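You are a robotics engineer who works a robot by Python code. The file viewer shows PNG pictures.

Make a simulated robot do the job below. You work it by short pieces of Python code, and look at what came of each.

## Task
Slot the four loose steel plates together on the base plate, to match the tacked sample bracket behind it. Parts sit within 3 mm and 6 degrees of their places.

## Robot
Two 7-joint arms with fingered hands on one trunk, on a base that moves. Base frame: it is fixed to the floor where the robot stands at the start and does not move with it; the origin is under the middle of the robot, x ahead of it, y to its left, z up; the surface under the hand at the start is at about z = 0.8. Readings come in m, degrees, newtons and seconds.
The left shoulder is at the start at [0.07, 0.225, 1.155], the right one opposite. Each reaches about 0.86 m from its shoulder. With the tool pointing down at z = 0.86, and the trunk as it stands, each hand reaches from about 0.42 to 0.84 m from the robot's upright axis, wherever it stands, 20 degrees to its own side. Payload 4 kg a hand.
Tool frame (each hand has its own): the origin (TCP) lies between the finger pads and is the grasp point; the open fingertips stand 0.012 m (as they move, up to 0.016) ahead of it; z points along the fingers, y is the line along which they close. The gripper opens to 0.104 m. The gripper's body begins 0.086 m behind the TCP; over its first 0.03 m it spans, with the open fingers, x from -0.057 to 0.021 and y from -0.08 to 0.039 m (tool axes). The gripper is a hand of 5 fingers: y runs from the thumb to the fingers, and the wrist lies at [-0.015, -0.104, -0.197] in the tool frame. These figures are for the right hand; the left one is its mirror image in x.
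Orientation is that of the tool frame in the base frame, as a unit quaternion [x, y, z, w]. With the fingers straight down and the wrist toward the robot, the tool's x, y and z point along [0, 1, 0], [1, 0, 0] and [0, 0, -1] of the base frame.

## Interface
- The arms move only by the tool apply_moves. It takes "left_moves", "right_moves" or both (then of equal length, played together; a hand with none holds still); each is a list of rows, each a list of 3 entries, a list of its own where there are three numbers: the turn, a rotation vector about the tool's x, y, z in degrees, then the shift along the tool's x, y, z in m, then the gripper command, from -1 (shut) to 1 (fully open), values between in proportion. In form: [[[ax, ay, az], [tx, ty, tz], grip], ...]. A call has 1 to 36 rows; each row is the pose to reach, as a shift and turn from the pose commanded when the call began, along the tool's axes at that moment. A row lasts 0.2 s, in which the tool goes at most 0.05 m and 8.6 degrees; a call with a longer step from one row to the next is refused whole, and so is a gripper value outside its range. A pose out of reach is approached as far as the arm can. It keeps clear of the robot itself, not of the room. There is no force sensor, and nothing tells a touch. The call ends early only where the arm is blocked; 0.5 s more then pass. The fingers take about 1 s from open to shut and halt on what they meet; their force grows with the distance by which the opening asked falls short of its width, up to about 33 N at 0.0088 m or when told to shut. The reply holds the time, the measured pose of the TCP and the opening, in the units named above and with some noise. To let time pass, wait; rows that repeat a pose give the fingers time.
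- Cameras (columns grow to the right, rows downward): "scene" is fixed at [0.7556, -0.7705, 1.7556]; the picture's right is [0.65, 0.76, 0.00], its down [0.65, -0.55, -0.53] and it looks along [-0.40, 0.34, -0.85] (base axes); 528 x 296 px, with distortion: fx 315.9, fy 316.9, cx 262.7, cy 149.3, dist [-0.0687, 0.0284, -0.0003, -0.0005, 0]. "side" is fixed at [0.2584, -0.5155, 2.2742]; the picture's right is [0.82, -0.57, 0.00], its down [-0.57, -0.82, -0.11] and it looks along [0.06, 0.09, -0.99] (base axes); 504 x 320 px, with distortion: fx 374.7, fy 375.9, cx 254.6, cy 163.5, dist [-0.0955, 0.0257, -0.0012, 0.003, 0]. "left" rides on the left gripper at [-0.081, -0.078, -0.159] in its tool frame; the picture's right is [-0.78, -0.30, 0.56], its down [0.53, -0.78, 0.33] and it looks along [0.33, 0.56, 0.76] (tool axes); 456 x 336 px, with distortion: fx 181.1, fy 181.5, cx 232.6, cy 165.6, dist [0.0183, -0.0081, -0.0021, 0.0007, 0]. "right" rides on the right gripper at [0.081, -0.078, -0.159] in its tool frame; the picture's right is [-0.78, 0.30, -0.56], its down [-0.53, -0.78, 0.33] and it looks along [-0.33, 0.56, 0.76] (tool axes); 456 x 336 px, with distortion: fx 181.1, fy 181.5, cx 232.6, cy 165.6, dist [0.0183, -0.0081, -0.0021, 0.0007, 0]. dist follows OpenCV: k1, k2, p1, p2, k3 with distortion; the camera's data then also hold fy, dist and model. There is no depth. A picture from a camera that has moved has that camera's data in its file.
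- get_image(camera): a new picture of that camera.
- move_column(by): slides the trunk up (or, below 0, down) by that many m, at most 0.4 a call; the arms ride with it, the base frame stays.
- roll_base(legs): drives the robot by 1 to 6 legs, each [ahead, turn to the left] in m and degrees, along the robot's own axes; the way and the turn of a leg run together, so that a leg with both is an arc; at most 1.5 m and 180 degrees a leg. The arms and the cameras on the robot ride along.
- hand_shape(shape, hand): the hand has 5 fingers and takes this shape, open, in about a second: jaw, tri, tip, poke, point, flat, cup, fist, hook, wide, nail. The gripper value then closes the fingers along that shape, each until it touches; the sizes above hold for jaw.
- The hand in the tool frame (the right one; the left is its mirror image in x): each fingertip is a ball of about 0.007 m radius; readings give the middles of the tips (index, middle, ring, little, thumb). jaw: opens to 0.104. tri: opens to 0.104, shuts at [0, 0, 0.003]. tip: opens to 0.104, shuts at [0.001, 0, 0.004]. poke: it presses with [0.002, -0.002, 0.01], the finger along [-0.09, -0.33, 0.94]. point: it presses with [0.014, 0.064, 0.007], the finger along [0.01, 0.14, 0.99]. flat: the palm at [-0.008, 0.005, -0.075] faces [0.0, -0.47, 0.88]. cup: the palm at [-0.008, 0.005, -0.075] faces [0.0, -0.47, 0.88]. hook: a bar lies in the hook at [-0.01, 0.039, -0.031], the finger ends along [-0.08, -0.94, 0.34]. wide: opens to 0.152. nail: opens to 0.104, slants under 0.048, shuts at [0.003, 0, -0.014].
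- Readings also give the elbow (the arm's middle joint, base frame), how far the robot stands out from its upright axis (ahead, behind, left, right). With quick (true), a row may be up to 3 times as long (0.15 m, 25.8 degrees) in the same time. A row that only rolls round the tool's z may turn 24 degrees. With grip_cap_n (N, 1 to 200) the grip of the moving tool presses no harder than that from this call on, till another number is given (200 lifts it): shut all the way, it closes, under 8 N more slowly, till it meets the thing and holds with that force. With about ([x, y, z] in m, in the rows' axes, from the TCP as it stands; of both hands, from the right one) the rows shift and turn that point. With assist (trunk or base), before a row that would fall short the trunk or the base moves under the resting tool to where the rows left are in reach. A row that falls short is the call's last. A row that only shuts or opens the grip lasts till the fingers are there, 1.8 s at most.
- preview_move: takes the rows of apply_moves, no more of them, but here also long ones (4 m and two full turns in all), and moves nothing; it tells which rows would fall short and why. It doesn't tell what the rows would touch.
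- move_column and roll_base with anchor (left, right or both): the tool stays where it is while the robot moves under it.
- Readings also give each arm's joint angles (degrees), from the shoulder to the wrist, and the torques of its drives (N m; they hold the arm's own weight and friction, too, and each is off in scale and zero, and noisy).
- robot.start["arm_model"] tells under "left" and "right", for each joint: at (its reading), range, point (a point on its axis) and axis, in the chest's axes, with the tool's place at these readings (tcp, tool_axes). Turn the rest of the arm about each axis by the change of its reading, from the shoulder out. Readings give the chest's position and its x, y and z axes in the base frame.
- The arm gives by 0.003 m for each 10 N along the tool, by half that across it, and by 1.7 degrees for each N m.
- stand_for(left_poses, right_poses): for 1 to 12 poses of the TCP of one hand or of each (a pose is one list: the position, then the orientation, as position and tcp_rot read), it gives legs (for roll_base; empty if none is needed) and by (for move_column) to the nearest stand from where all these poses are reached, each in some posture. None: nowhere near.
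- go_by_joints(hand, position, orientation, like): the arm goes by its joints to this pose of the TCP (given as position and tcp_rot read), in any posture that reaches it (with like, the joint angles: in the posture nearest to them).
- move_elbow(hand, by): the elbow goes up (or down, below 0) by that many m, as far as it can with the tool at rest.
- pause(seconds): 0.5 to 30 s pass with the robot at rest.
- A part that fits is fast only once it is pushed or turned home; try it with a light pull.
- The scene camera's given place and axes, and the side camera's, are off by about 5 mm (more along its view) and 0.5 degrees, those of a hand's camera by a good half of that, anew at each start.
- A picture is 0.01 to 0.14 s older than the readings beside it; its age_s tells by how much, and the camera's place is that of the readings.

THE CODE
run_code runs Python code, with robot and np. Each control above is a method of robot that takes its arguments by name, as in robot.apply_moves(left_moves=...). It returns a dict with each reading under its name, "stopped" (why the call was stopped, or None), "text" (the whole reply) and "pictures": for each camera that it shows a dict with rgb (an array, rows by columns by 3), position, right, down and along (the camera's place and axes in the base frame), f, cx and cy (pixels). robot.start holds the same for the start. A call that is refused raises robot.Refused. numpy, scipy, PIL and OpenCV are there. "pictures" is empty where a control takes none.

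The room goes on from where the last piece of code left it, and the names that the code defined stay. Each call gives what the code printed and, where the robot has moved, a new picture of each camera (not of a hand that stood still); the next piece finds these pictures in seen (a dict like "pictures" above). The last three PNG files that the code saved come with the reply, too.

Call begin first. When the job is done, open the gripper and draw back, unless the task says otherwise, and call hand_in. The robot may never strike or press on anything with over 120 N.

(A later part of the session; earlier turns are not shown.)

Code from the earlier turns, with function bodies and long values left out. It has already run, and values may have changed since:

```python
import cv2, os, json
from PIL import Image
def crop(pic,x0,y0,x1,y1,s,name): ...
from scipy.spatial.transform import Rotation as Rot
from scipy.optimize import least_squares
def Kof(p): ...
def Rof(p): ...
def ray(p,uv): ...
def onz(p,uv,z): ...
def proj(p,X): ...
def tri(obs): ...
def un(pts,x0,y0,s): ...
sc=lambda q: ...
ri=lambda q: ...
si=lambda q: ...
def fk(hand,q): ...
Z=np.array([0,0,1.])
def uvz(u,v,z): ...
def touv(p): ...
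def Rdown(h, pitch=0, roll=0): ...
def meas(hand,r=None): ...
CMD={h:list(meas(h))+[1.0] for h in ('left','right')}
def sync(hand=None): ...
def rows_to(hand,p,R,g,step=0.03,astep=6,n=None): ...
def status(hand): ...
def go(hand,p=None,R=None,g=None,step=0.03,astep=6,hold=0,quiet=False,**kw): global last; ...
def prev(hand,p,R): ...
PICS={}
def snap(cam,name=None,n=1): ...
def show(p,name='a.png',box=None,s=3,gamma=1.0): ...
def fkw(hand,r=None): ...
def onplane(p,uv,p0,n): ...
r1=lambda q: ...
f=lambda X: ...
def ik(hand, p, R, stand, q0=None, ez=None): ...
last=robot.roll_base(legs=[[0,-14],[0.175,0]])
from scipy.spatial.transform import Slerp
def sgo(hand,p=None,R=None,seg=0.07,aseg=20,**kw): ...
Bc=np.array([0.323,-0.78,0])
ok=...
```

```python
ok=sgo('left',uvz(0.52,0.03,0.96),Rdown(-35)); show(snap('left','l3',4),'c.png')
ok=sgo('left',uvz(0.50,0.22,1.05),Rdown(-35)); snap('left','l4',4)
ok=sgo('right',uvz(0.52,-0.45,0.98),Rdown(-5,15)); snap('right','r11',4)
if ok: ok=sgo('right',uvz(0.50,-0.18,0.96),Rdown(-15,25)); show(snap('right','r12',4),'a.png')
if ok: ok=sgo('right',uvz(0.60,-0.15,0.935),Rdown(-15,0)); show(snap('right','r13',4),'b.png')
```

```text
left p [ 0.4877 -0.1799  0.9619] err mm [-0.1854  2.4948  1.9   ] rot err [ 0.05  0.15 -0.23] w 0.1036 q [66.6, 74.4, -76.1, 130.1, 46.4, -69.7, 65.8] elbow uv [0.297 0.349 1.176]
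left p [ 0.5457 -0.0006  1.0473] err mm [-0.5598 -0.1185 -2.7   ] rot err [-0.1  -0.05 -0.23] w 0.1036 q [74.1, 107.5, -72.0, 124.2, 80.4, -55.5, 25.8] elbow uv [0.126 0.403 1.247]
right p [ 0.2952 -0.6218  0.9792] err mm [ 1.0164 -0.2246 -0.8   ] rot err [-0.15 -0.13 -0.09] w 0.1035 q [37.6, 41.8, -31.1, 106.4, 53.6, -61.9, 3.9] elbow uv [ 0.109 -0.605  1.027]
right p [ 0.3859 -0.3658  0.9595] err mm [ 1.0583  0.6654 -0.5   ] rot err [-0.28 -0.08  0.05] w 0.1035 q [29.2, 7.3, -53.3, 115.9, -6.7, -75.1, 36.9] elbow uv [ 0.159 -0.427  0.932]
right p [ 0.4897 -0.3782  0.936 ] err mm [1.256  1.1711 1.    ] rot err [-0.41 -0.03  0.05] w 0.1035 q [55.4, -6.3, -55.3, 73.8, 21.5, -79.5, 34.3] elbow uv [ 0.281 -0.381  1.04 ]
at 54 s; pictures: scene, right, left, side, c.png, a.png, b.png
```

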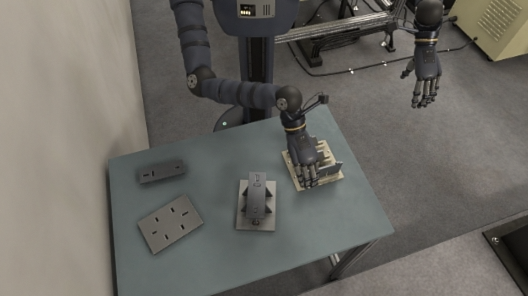

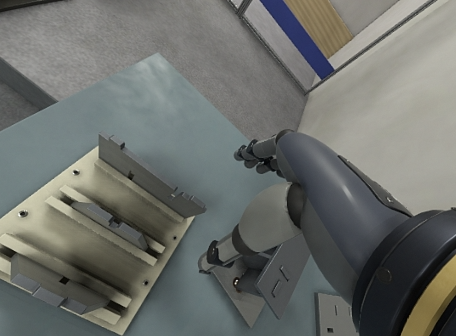

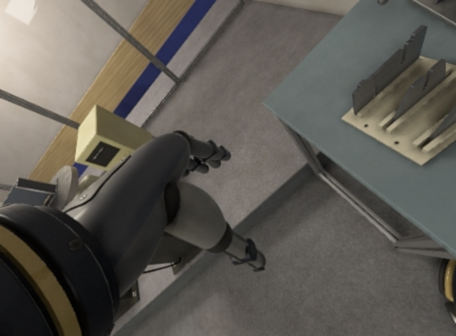

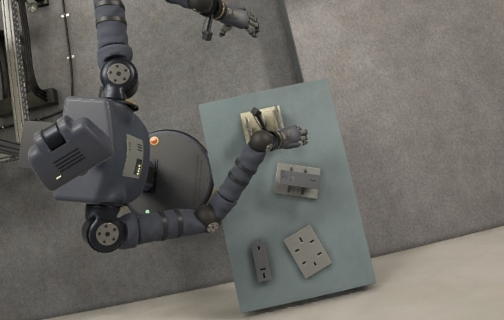

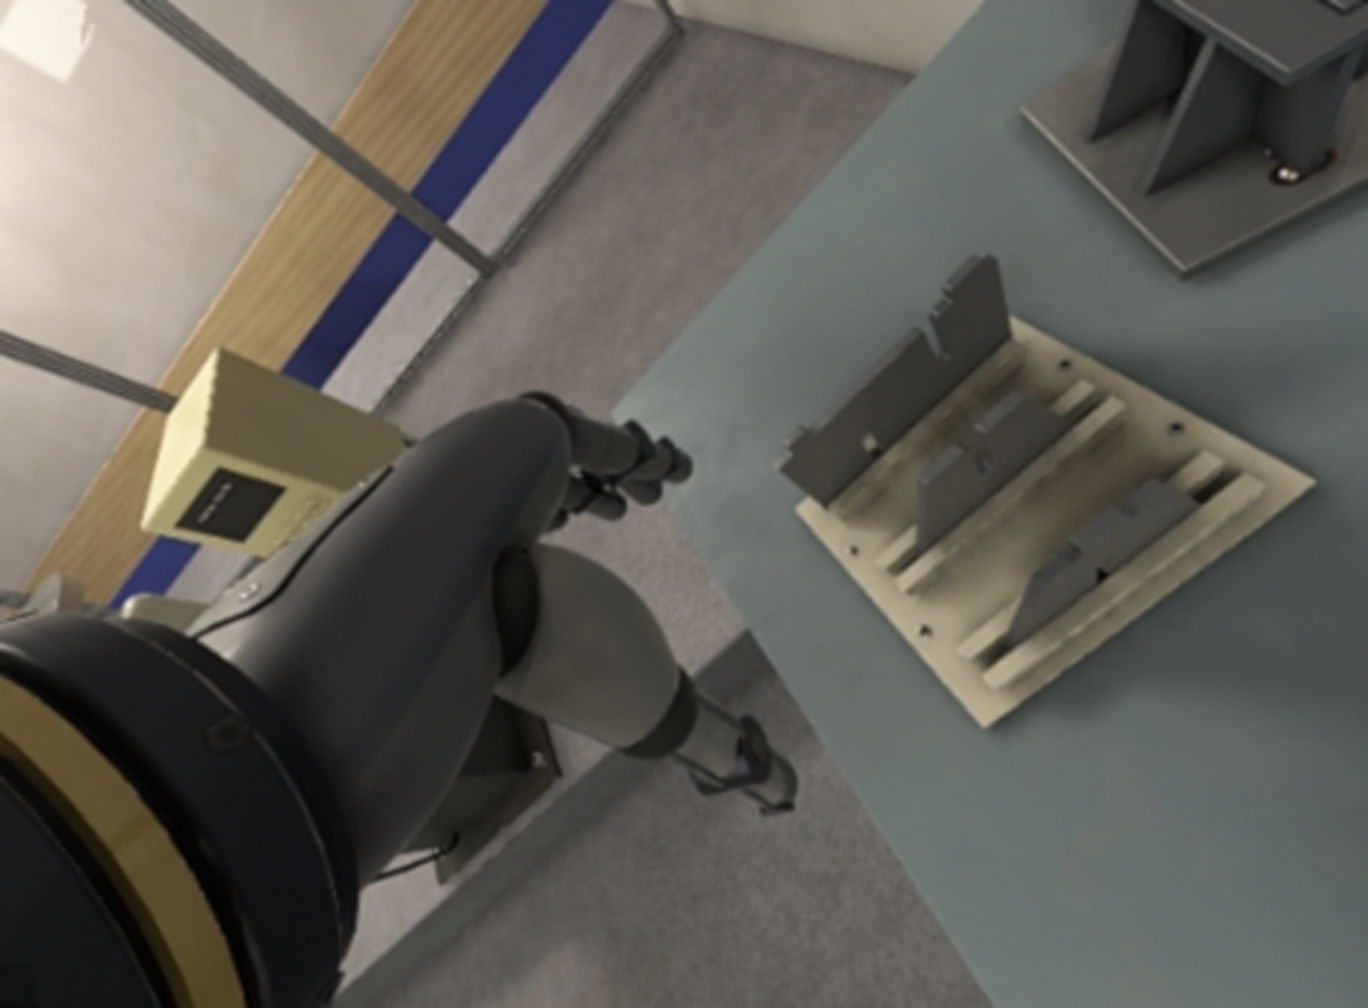

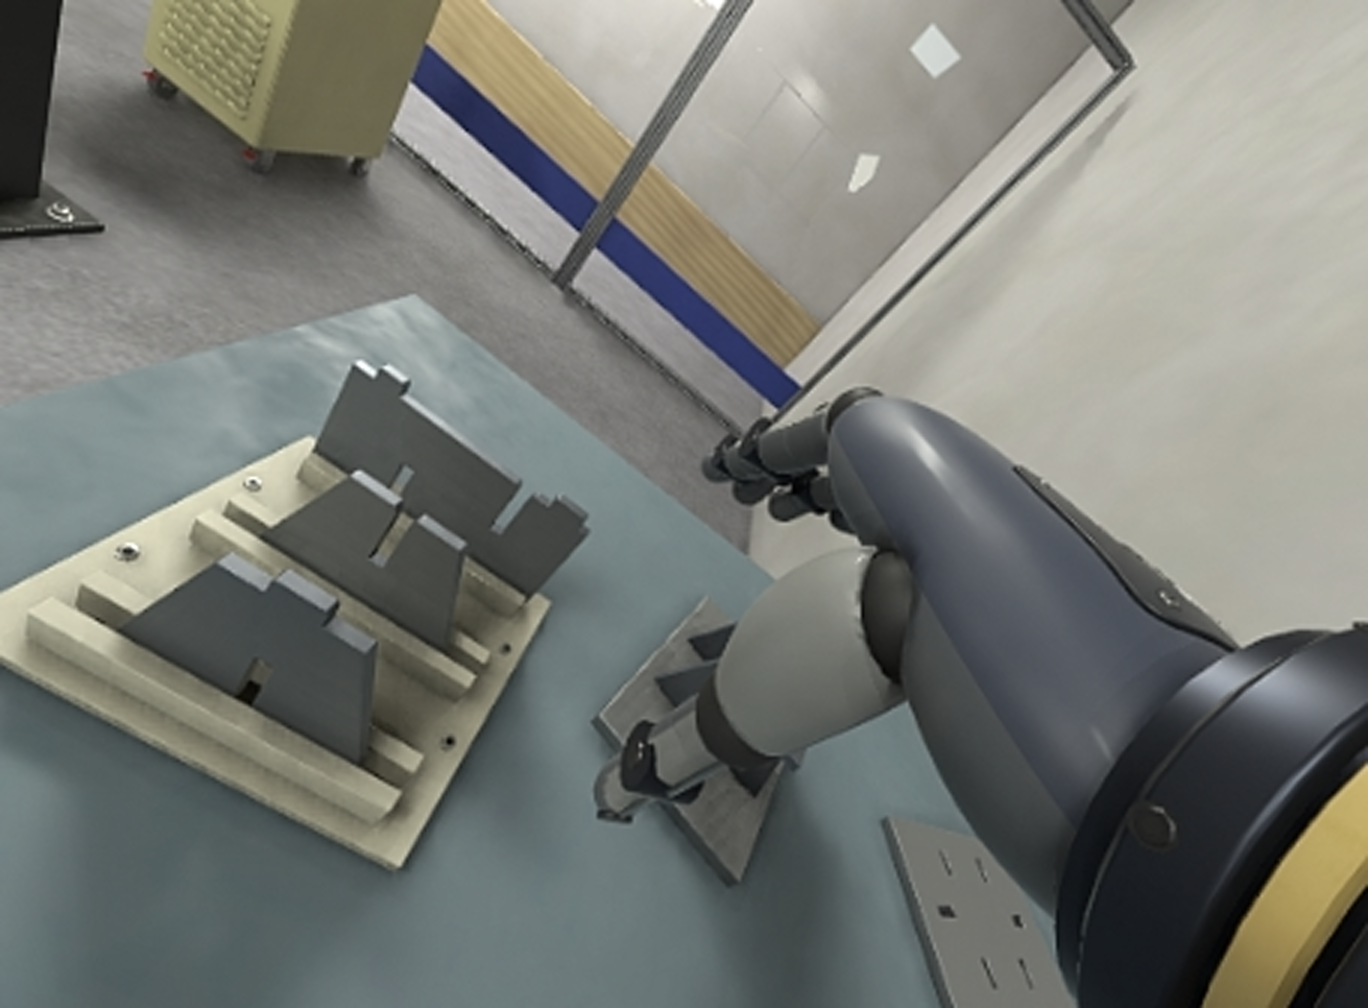

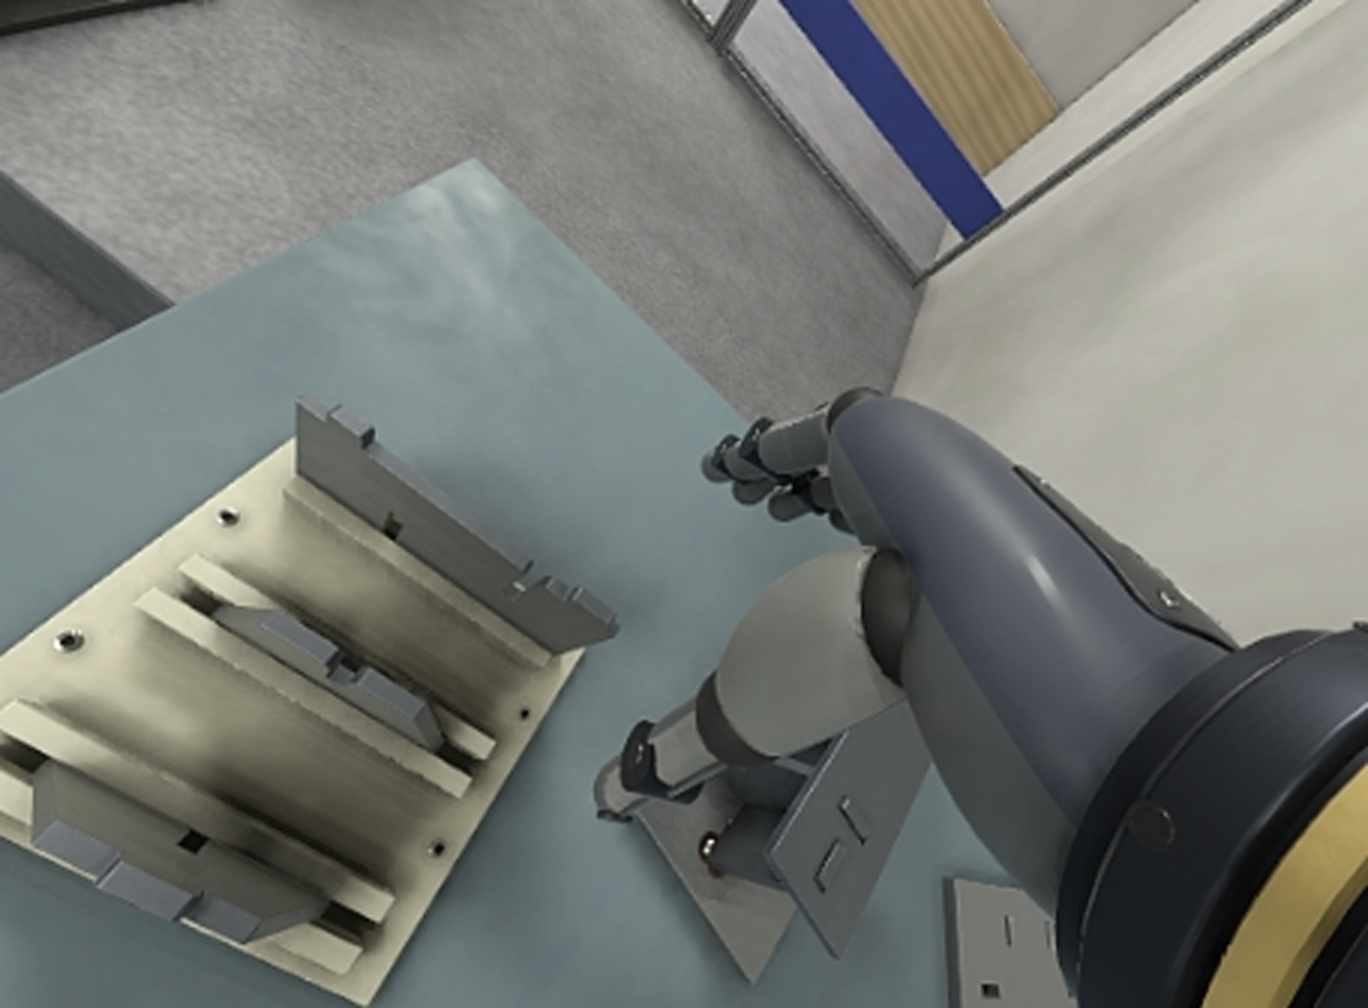

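```python
import pickle
pickle.dump(PICS,open('pics.pkl','wb'))
s3=lambda q:un(q,0,0,3); s5=lambda q:un(q,0,60,5)
OBS={
'r12':(s3,dict(kNR=(402,863),kFL=(308,436),kFR=(549,600),sLN=(128,551),sLF=(253,484),sRF=(505,649),sRN=(448,741),aTL=(219,565),aTR=(371,657),bTL=(350,478),bTR=(461,551),pTL=(353,366),pTR=(588,531),B0=(890,817),m0=(737,880),m1=(596,716))),
'r13':(s3,dict(kFR=(583,652),kNR=(367,1003),sLN=(68,640),sLF=(229,516),sRF=(524,713),sRN=(437,848),pTL=(297,405),pTR=(615,637),bTL=(261,623),bTR=(411,716),m0=(754,981),t0=(837,956),t1=(768,852),B1=(953,879))),
'r1':(r1,dict(sLN=(365,634),sLF=(590,423),sRF=(1216,787),sRN=(1101,1000),kNL=(60,833),kFL=(698,259),kFR=(1320,660),kNR=(1028,1238),pTL=(720,119),pTR=(1376,562),bTL=(757,493),bTR=(1048,668),aTL=(480,791),aTR=(845,964))),
'l3':(s3,dict(sLN=(925,631),sLF=(853,551),sRF=(1065,364),sRN=(1176,428),kNL=(987,725),kFL=(796,511),kNR=(1316,482),m1=(1184,268),m2=(1022,107),t1=(1287,71))),
'r10':(s3,dict(m0=(131,543),m1=(16,270),m3=(546,484),t0=(185,264),t1=(122,141),t2=(523,268),t3=(575,340),B0=(583,943),B1=(636,648),B2=(864,770))),
'r9':(s3,dict(B0=(298,682),B1=(477,440),B3=(675,839),m3=(423,252),t3=(397,43),hL=(472,582),hS=(666,685),hB1=(560,549),hB0=(490,686),hA1=(652,602),hA0=(600,736))),
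'r6':(s5,dict(B1=(50,890),B2=(862,330),B3=(1175,655),hL=(573,952),hS=(952,568),hB1=(563,707),hB0=(828,937),hA1=(781,531),hA0=(992,731))),
'r5':(s5,dict(B0=(449,489),B3=(1016,258),hL=(438,208),hS=(828,120),hB1=(475,63),hB0=(648,296),hA1=(685,34),hA0=(830,237),T0=(524,1150),T1=(456,848),T2=(1110,634),T3=(1176,812))),
'r4':(s3,dict(B0=(455,578),B1=(367,403),B2=(596,357),B3=(664,489),T0=(456,821),T1=(448,711),T2=(678,658),m3=(158,305))),
'scene1':(sc,dict(B0=(326,370),B1=(418,515),B2=(171,673),B3=(86,516),T0=(312,198),T1=(326,264),T2=(102,320),T3=(90,254),kNR=(808,159),kNL=(1027,100),kFL=(1121,288),kFR=(891,356),m0=(600,297),m1=(781,305),m2=(775,551),m3=(580,544),t0=(644,258),t1=(731,261),t2=(724,489),t3=(630,486))),
'side1':(si,dict(B0=(418,751),B1=(548,673),B2=(661,866),B3=(531,943),T0=(257,764),T1=(323,752),T2=(359,949),T3=(292,962),kNR=(246,324),kNL=(202,117),kFL=(396,74),kFR=(443,279))),
}
del OBS['r12'][1]['B0']; OBS['r12'][1]['B1']=(890,817)
names=sorted({n for f,o in OBS.values() for n in o}); pics=list(OBS)
X0=np.array([tri([(PICS[k],f(o[n])) for k,(f,o) in OBS.items() if n in o])[0] for n in names])
def adj(p,*ds):
    R=Rof(p).T;c=np.array(p['position'],float)
    for d in ds:
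        c=c+R@(np.array(d[:3])*1e-3);R=R@Rot.from_rotvec(d[3:],degrees=True).as_matrix()
    q=dict(p);q['position']=c;q['right'],q['down'],q['along']=R.T;return q
cams=['right','left','scene','side']
def res(x,ret=False):
    X=x[:3*len(names)].reshape(-1,3)*1e-3;M=x[3*len(names):][:24].reshape(4,6);D=x[3*len(names)+24:].reshape(-1,6);r=[];out={}
    for i,k in enumerate(pics):
        f,o=OBS[k];q=adj(PICS[k],M[cams.index(PICS[k]['cam'])],D[i])
        e=proj(q,X[[names.index(n) for n in o]])-f(list(o.values()));r.append(e.ravel()/0.4);out[k]=(q,dict(zip(o,np.linalg.norm(e,axis=1).round(1))))
        r.append(D[i]/([1.5]*3+[0.15]*3 if k[0]!='s' else [.01]*6))
    r.append((M/np.array([[3]*3+[.3]*3]*2+[[5]*3+[.5]*3]*2)).ravel())
    if ret: return X,M,D,out
    return np.concatenate(r)
s=least_squares(res,np.r_[X0.ravel()*1e3,np.zeros(24+6*len(pics))],loss='soft_l1',max_nfev=40)
X,M,D,out=res(s.x,True)
PT=dict(zip(names,X))
for n in names: print(n,(PT[n]*1000).round(1),(touv(PT[n])*1000).round(1))
print(M.round(2));
for i,k in enumerate(pics): print(k,D[i].round(2),{a:float(b) for a,b in out[k][1].items() if b>0.7})
```

```text
B0 [ 268.5 -686.2  810.9] [ 522.6 -519.5  810.9]
B1 [ 386.5 -696.8  812.6] [ 634.8 -481.6  812.6]
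B2 [ 372.6 -864.3  814.1] [ 689.6 -640.4  814.1]
B3 [ 253.4 -854.5  812.6] [ 576.7 -679.6  812.6]
T0 [ 158.8 -622.9  822.4] [ 396.6 -505.8  822.4]
T1 [ 206.9 -645.1  821. ] [ 449.6 -506.8  821. ]
T2 [ 145.7 -781.4  822.1] [ 448.7 -656.1  822.1]
T3 [  96.7 -761.7  820.3] [ 395.9 -657.9  820.3]
aTL [ 408.4 -242.   883.2] [471.3 -56.6 883.2]
aTR [ 388.3 -290.5  882.9] [ 472.5 -109.1  882.9]
bTL [ 464.6 -265.   882.6] [532.1 -54.9 882.6]
bTR [ 444.4 -312.9  883.6] [ 532.8 -107.   883.6]
hA0 [ 284.2 -803.6  811.2] [ 584.3 -620.6  811.2]
hA1 [ 351.7 -808.8  812.1] [ 648.2 -598.1  812.1]
hB0 [ 288.5 -748.3  812. ] [ 566.  -568.3  812. ]
hB1 [ 356.4 -754.2  811.6] [ 630.4 -546.2  811.6]
hL [ 325.  -723.8  811.8] [ 589.4 -531.1  811.8]
hS [ 316.3 -830.2  811.2] [ 624.4 -632.   811.2]
kFL [ 564.1 -242.2  804.2] [613.8   6.  804.2]
kFR [ 496.9 -397.3  807.1] [ 615.  -162.9  807.1]
kNL [ 415.4 -181.5  806. ] [453.4   1.6 806. ]
kNR [ 350.2 -337.3  807.4] [ 456.5 -167.3  807.4]
m0 [ 343.5 -517.5  810.6] [ 523.1 -334.9  810.6]
m1 [ 424.8 -429.6  811.2] [ 562.1 -221.7  811.2]
m2 [ 547.3 -543.6  810.8] [ 720.1 -276.5  810.8]
m3 [ 467.1 -631.4  812.2] [ 682.2 -389.2  812.2]
pTL [ 536.3 -248.2  883. ] [590.8 -10.7 883. ]
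pTR [ 481.6 -375.6  888.4] [ 592.2 -149.3  888.4]
sLF [ 514.6 -232.3  805.8] [564.6  -4.8 805.8]
sLN [ 458.2 -208.8  807.5] [503.5  -6.2 807.5]
sRF [ 455.1 -371.3  807.5] [ 566.2 -156.1  807.5]
sRN [ 399.4 -347.3  808.4] [ 505.6 -156.6  808.4]
t0 [ 373.5 -499.1  887.3] [ 543.1 -306.   887.3]
t1 [ 410.2 -460.6  887.3] [ 561.2 -255.9  887.3]
t2 [ 518.4 -562.   889.1] [ 701.1 -305.   889.1]
t3 [ 482.4 -600.2  888.4] [ 683.6 -354.5  888.4]
[[ 1.23  0.3   4.11  0.02  0.04 -0.14]
 [ 0.9   0.14 -0.1   0.06 -0.05  0.09]
 [-0.53  2.43  1.39  0.37  0.14  0.17]
 [-0.47 -0.15 -0.5  -0.07 -0.14  0.06]]
r12 [ 0.67 -0.75 -0.75 -0.02  0.11 -0.05] {'m1': 1.2, 'B1': 0.8}
r13 [-0.34 -0.58 -1.17 -0.03  0.03  0.21] {'kFR': 5.2, 'bTR': 0.8, 'm0': 1.1}
r1 [-0.99  0.93  1.59  0.01 -0.1  -0.03] {'aTR': 0.9}
l3 [ 0.22  0.03 -0.03  0.01 -0.01  0.02] {'kNR': 1.1}
r10 [ 1.38 -1.02  0.89  0.11 -0.05 -0.03] {'m3': 0.8}
r9 [ 0.85  0.6  -0.37 -0.02  0.05 -0.08] {}
r6 [-0.62  0.6   0.33  0.02 -0.04 -0.02] {}
r5 [ 0.48 -0.03 -0.32 -0.05  0.05  0.13] {}
r4 [-0.95  0.26  0.77  0.01 -0.03 -0.07] {}
scene1 [-0.  0.  0.  0.  0.  0.] {}
side1 [-0. -0. -0. -0. -0.  0.] {}
at 54 s; pictures: none, as the robot has not moved
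```

```python
from scipy.ndimage import map_coordinates, gaussian_filter
# all model lengths in mm. solids: (loops in (a,b), thickness, R (cols a,b,c), origin)
def rect(a,b,la,lb): return np.array([[a-la/2,b-lb/2],[a+la/2,b-lb/2],[a+la/2,b+lb/2],[a-la/2,b+lb/2]])
def Rz(d): return Rot.from_euler('z',d,degrees=True).as_matrix()
RV=np.array([[1,0,0],[0,0,1],[0,-1,0.]]).T   # upright: a=x, b=z, c=-y
def shape(kind,d):
    if kind=='base':
        return [rect(0,0,d['BL'],d['BW']),rect(d['hLa'],0,d['hLl'],d['hw']),rect(d['hSa'],0,d['hSl'],d['hw'])]+[rect(d[k],s*d['hRb'],d['hw'],d['hRl']) for k in('hBa','hAa') for s in(1,-1)],d['Bt']
    if kind=='sbase': return [rect(0,0,d['BL'],d['BW'])],d['Bt']
    if kind=='top':
        return [rect(0,0,d['TL'],d['TW']),rect(d['uSa'],0,d['uSl'],d['uw']),rect(d['uLa'],0,d['uLl'],d['uw']),rect(d['uAa'],0,d['uw'],d['uAl'])],d['Tt']
    if kind=='stop': return [rect(0,0,d['TL'],d['TW'])],d['Tt']
    if kind=='rack': return [rect(0,0,d['KL'],d['KW'])],d['Kt']
    if kind=='rail': return [rect(0,0,d['rl'],d['rw'])],d['rh']
    H=d['H'];tb=d['tb'];tt=d['tt'];w=d['sw']/2
    def tab(a,l,y0,y1): return [(a-l/2,y0),(a-l/2,y1),(a+l/2,y1),(a+l/2,y0)]
    if kind=='spine':
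        L=d['SL']/2
        bot=[(-L,0)]+tab(d['bSa'],d['bSl'],0,-tb)+tab(d['sBa'],2*w,0,d['sBh'])+tab(d['bLa'],d['bLl'],0,-tb)+[(L,0)]
        top=[(-L,H)]+tab(d['tLa'],d['tLl'],H,H+tt)+tab(d['sAa'],2*w,H,d['sAh'])+tab(d['tSa'],d['tSl'],H,H+tt)+[(L,H)]
    else:
        L=d['RL']/2;l=d['Rl']/2;A=kind=='ribA'
        bot=[(-L,0)]+tab(-d['bRa'],d['bRl'],0,-tb)+(tab(0,2*w,0,d['rAh']) if A else [])+tab(d['bRa'],d['bRl'],0,-tb)+[(L,0)]
        top=[(-l,H)]+(tab(0,d['tAl'],H,H+tt) if A else tab(0,2*w,H,d['rBh']))+[(l,H)]
    return [np.array(bot+top[::-1],float)],d['t']
def solid(kind,d,R,o):
    loops,t=shape(kind,d); return dict(kind=kind,loops=loops,t=t,R=R,o=np.array(o,float))
def sedges(s):
    E=[]
    for lp in s['loops']:
        n=len(lp);f=np.c_[lp,np.full(n,s['t']/2)];b=np.c_[lp,np.full(n,-s['t']/2)]
        E+= [np.stack([f,np.roll(f,-1,0)],1),np.stack([b,np.roll(b,-1,0)],1),np.stack([f,b],1)]
    return np.concatenate(E)@s['R'].T+s['o']
def inpoly(loops,P):
    ins=np.zeros(len(P),bool)
    for lp in loops:
        for (x0,y0),(x1,y1) in zip(lp,np.roll(lp,-1,0)):
            if y0!=y1: ins^=((y0>P[:,1])!=(y1>P[:,1]))&(P[:,0]<(x1-x0)*(P[:,1]-y0)/(y1-y0)+x0)
    return ins
def occluded(solids,c,X,eps=0.35):
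    occ=np.zeros(len(X),bool)
    for s in solids:
        cl=s['R'].T@(c-s['o']);Xl=(X-s['o'])@s['R'];D=Xl-cl;ln=np.linalg.norm(D,axis=1)
        lo=np.r_[s['loops'][0].min(0),-s['t']/2];hi=np.r_[s['loops'][0].max(0),s['t']/2]
        with np.errstate(all='ignore'): ta=(lo-cl)/D;tb=(hi-cl)/D
        t0=np.maximum(np.minimum(ta,tb).max(1),0);t1=np.minimum(np.maximum(ta,tb).min(1),1-eps/ln)
        i=np.where((t1>t0)&~occ)[0]
        if len(i)==0: continue
        T=t0[i,None]+(t1-t0)[i,None]*np.linspace(0,1,14)
        Q=cl[:2]+T[...,None]*D[i,None,:2]
        occ[i]=inpoly(s['loops'],Q.reshape(-1,2)).reshape(len(i),-1).any(1)
    return occ
def pj(p,X):
    Xc=(X*1e-3-p['position'])@np.array([p['right'],p['down'],p['along']]).T
    z=np.maximum(Xc[:,2],1e-3);x=Xc[:,0]/z;y=Xc[:,1]/z;r2=np.minimum(x*x+y*y,3.5);k1,k2,p1,p2,k3=p['dist'];g=1+k1*r2+k2*r2*r2
    return np.c_[p['f']*(x*g+2*p1*x*y+p2*(r2+2*x*x))+p['cx'],p['fy']*(y*g+p1*(r2+2*y*y)+2*p2*x*y)+p['cy']]
def samples(p,S,use=None,sp=1.5,mask=None):
    h,w=p['rgb'].shape[:2];out=[]
    for k,s in S.items():
        E=sedges(s);a=pj(p,E[:,0]);b=pj(p,E[:,1]);L=np.minimum(np.linalg.norm(a-b,axis=1),400)
        ei=[];tt=[]
        for i,l in enumerate(L):
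            n=int(max(1,(l-1.5)/sp)); m=min(0.5,1.2/max(l,1e-3))
            ei+=[i]*n;tt+=list(np.linspace(m,1-m,n) if n>1 else [0.5])
        ei=np.array(ei);tt=np.array(tt);X=E[ei,0]+(E[ei,1]-E[ei,0])*tt[:,None]
        uv=pj(p,X);ok=(uv[:,0]>4)&(uv[:,0]<w-5)&(uv[:,1]>4)&(uv[:,1]<h-5)&((X*1e-3-p['position'])@p['along']>0.05)&(L[ei]>2.2)
        if mask is not None: ok[ok]&=~mask[uv[ok,1].round().astype(int),uv[ok,0].round().astype(int)]
        if ok.any(): ok[ok]&=~occluded(S.values(),p['position']*1e3,X[ok])
        ei,tt,X,uv=ei[ok],tt[ok],X[ok],uv[ok]
        if len(ei)==0: continue
        dd=E[ei,1]-E[ei,0];tg=pj(p,X+dd*0.01)-uv;tg/=np.linalg.norm(tg,axis=1,keepdims=True)+1e-12
        out.append(dict(k=k,ei=ei,t=tt,uv=uv,tg=tg,n=np.c_[-tg[:,1],tg[:,0]]))
    return out
def measure(p,sm,rng,thr=2.0):
    if '_f' not in p: p['_f']=[gaussian_filter(p['rgb'][...,c].astype(float),0.5) for c in range(3)]
    alluv=np.concatenate([s['uv'] for s in sm]);alltg=np.concatenate([s['tg'] for s in sm])
    res=[]
    for s in sm:
        o=np.arange(-rng-0.75,rng+0.76,0.25);pr=0
        pr=np.zeros((len(s['uv']),len(o),3))
        for a in(-0.7,0,0.7):
            Q=s['uv'][:,None]+s['tg'][:,None]*a+s['n'][:,None]*o[None,:,None]
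            for c in range(3): pr[...,c]+=map_coordinates(p['_f'][c],[Q[...,1],Q[...,0]],order=3 if rng<1.6 else 1,mode='nearest')/3
        g=np.linalg.norm(pr[:,4:]-pr[:,:-4],axis=2)/np.sqrt(3);oo=o[2:-2]
        pk=(g[:,1:-1]>=g[:,:-2])&(g[:,1:-1]>=g[:,2:]);scv=np.where(pk,g[:,1:-1]*np.exp(-0.5*(oo[1:-1]/(rng*0.7))**2),0)
        j=scv.argmax(1)+1;i=np.arange(len(j));g0,gm,gp=g[i,j],g[i,j-1],g[i,j+1]
        off=oo[j]+0.25*0.5*(gm-gp)/np.minimum(gm-2*g0+gp,-1e-9)
        ok=(scv.max(1)>0)&(g0>thr)
        dv=alluv[None]-s['uv'][:,None];dn=np.abs((dv*s['n'][:,None]).sum(2));dt=np.abs((dv*s['tg'][:,None]).sum(2))
        near=((dn>0.25)&(dn<1.8)&(dt<1.2)).any(1)
        wt=np.clip(g0/10,0,1)*np.where(near,0.25,1)
        res.append(dict(k=s['k'],ei=s['ei'][ok],t=s['t'][ok],n=s['n'][ok],m=(s['uv']+s['n']*off[:,None])[ok],w=wt[ok],off=off[ok]))
    return res
def eres(p,ED,ms):
    r=[]
    for m in ms:
        E=ED[m['k']];X=E[m['ei'],0]+(E[m['ei'],1]-E[m['ei'],0])*m['t'][:,None]
        r.append(((pj(p,X)-m['m'])*m['n']).sum(1))
    return np.concatenate(r) if r else np.zeros(0)
def overlay(p,S,name='a.png',box=None,s=5,gamma=0.75,mask=None,use=None):
    h,w=p['rgb'].shape[:2];box=box or (0,0,w,h)
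    im=(255*(p['rgb'][box[1]:box[3],box[0]:box[2]]/255.)**gamma).astype(np.uint8);im=cv2.resize(im,None,fx=s,fy=s,interpolation=cv2.INTER_CUBIC)
    for q in samples(p,S,sp=1.6,mask=mask):
        if use and q['k'] not in use: continue
        for u in q['uv']:
            c=((u-box[:2]+0.5)*s-0.5);cv2.circle(im,(int(c[0]*16),int(c[1]*16)),16,(255,40,40),-1,cv2.LINE_AA,4)
    if name: Image.fromarray(im).save(name)
    return im
def polymask(polys,sh=(336,456)):
    m=np.zeros(sh,np.uint8)
    for q in polys: cv2.fillPoly(m,[np.array(q,np.int32)],1)
    return m>0
MR=polymask([[(230,148),(255,135),(290,125),(320,137),(345,155),(412,205),(456,205),(456,336),(346,336),(345,310),(318,275),(298,238),(255,259),(235,270),(210,279),(194,275),(195,252),(208,237),(228,230),(242,205),(270,180),(250,175),(232,163)]])
ML=polymask([[(234,150),(222,138),(180,126),(150,134),(120,155),(60,203),(0,200),(0,336),(120,336),(125,295),(150,265),(168,238),(205,257),(230,268),(255,276),(270,272),(268,250),(250,234),(232,220),(215,195),(190,180),(215,177),(235,162)]])
DIM=dict(BL=170,BW=120,Bt=8,hLa=52,hLl=22,hSa=-55,hSl=15,hw=7,hBa=24.5,hAa=-30.5,hRb=34,hRl=16,
 TL=150,TW=53,Tt=6,uSa=54,uSl=15,uLa=-52,uLl=22,uAa=-30.5,uAl=22,uw=7,KL=170,KW=160,Kt=6,rl=130,rw=8,rh=12,
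 H=70,tb=6,tt=6,sw=7,t=6,SL=140,bSa=-55,bSl=14,bLa=52,bLl=21,sBa=24.5,sBh=35,sAa=-30.5,sAh=35,tLa=-52,tLl=21,tSa=54,tSl=14,RL=100,Rl=52,bRa=34,bRl=15,rAh=35,rBh=35,tAl=21)
G=dict(DIM,Bx=320.2,By=-775.4,Bz=812,Byaw=85.1,Tx=152,Ty=-702.8,Tz=821.5,Tyaw=66,Mx=445.7,My=-530.5,Mz=811,Myaw=-43,Mh=77,Kx=456.6,Ky=-289.6,Kz=806.5,Kyaw=67.2,rp=60,rg=15,r0=0)
for k,u,v in(('a',474.9,-82.8),('b',535.4,-81),('p',594.5,-80)):
    q=uvz(u,v,0);G.update({k+'x':q[0],k+'y':q[1],k+'z':813,k+'yaw':67.2,k+'lean':0})
def world(g):
    S={}
    S['base']=solid('base',g,Rz(g['Byaw']),[g['Bx'],g['By'],g['Bz']-g['Bt']/2])
    S['top']=solid('top',g,Rz(g['Tyaw']),[g['Tx'],g['Ty'],g['Tz']-g['Tt']/2])
    S['sbase']=solid('sbase',g,Rz(g['Myaw']),[g['Mx'],g['My'],g['Mz']-g['Bt']/2])
    S['stop']=solid('stop',g,Rz(g['Myaw']),[g['Mx'],g['My'],g['Mz']+g['Mh']-g['Tt']/2])
    RM=Rz(g['Myaw']);om=np.array([g['Mx'],g['My'],g['Mz']])
    S['sspine']=solid('spine',g,RM@RV,om);S['sA']=solid('ribA',g,RM@Rz(90)@RV,om+RM[:,0]*g['hAa']);S['sB']=solid('ribB',g,RM@Rz(90)@RV,om+RM[:,0]*g['hBa'])
    RK=Rz(g['Kyaw']);ok=np.array([g['Kx'],g['Ky'],g['Kz']])
    S['rack']=solid('rack',g,RK,ok-Z*g['Kt']/2)
    for i in(-1,0,1):
        for j in(-1,1): S['rail%d%d'%(i,j)]=solid('rail',g,RK,ok+RK[:,1]*(i*g['rp']+j*g['rg']/2+g['r0'])+Z*g['rh']/2)
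    for k,kind in(('a','ribA'),('b','ribB'),('p','spine')):
        S[kind]=solid(kind,g,Rz(g[k+'yaw'])@Rot.from_euler('x',g[k+'lean'],degrees=True).as_matrix()@RV,[g[k+'x'],g[k+'y'],g[k+'z']])
    return S
MOUNT={c:M[i].copy() for i,c in enumerate(cams)}
DP={k:D[i].copy() for i,k in enumerate(pics)}
def cam(k): return adj(PICS[k],MOUNT[PICS[k]['cam']],DP.get(k,np.zeros(6)))
S=world(G)
overlay(cam('r12'),S,'a.png',(0,100,270,310),5,mask=MR);overlay(cam('r10'),S,'b.png',(0,30,220,200),6,mask=MR);overlay(cam('r5'),S,'c.png',(0,40,260,320),5,mask=MR)
```

```text
at 54 s; pictures: a.png, b.png, c.png
```

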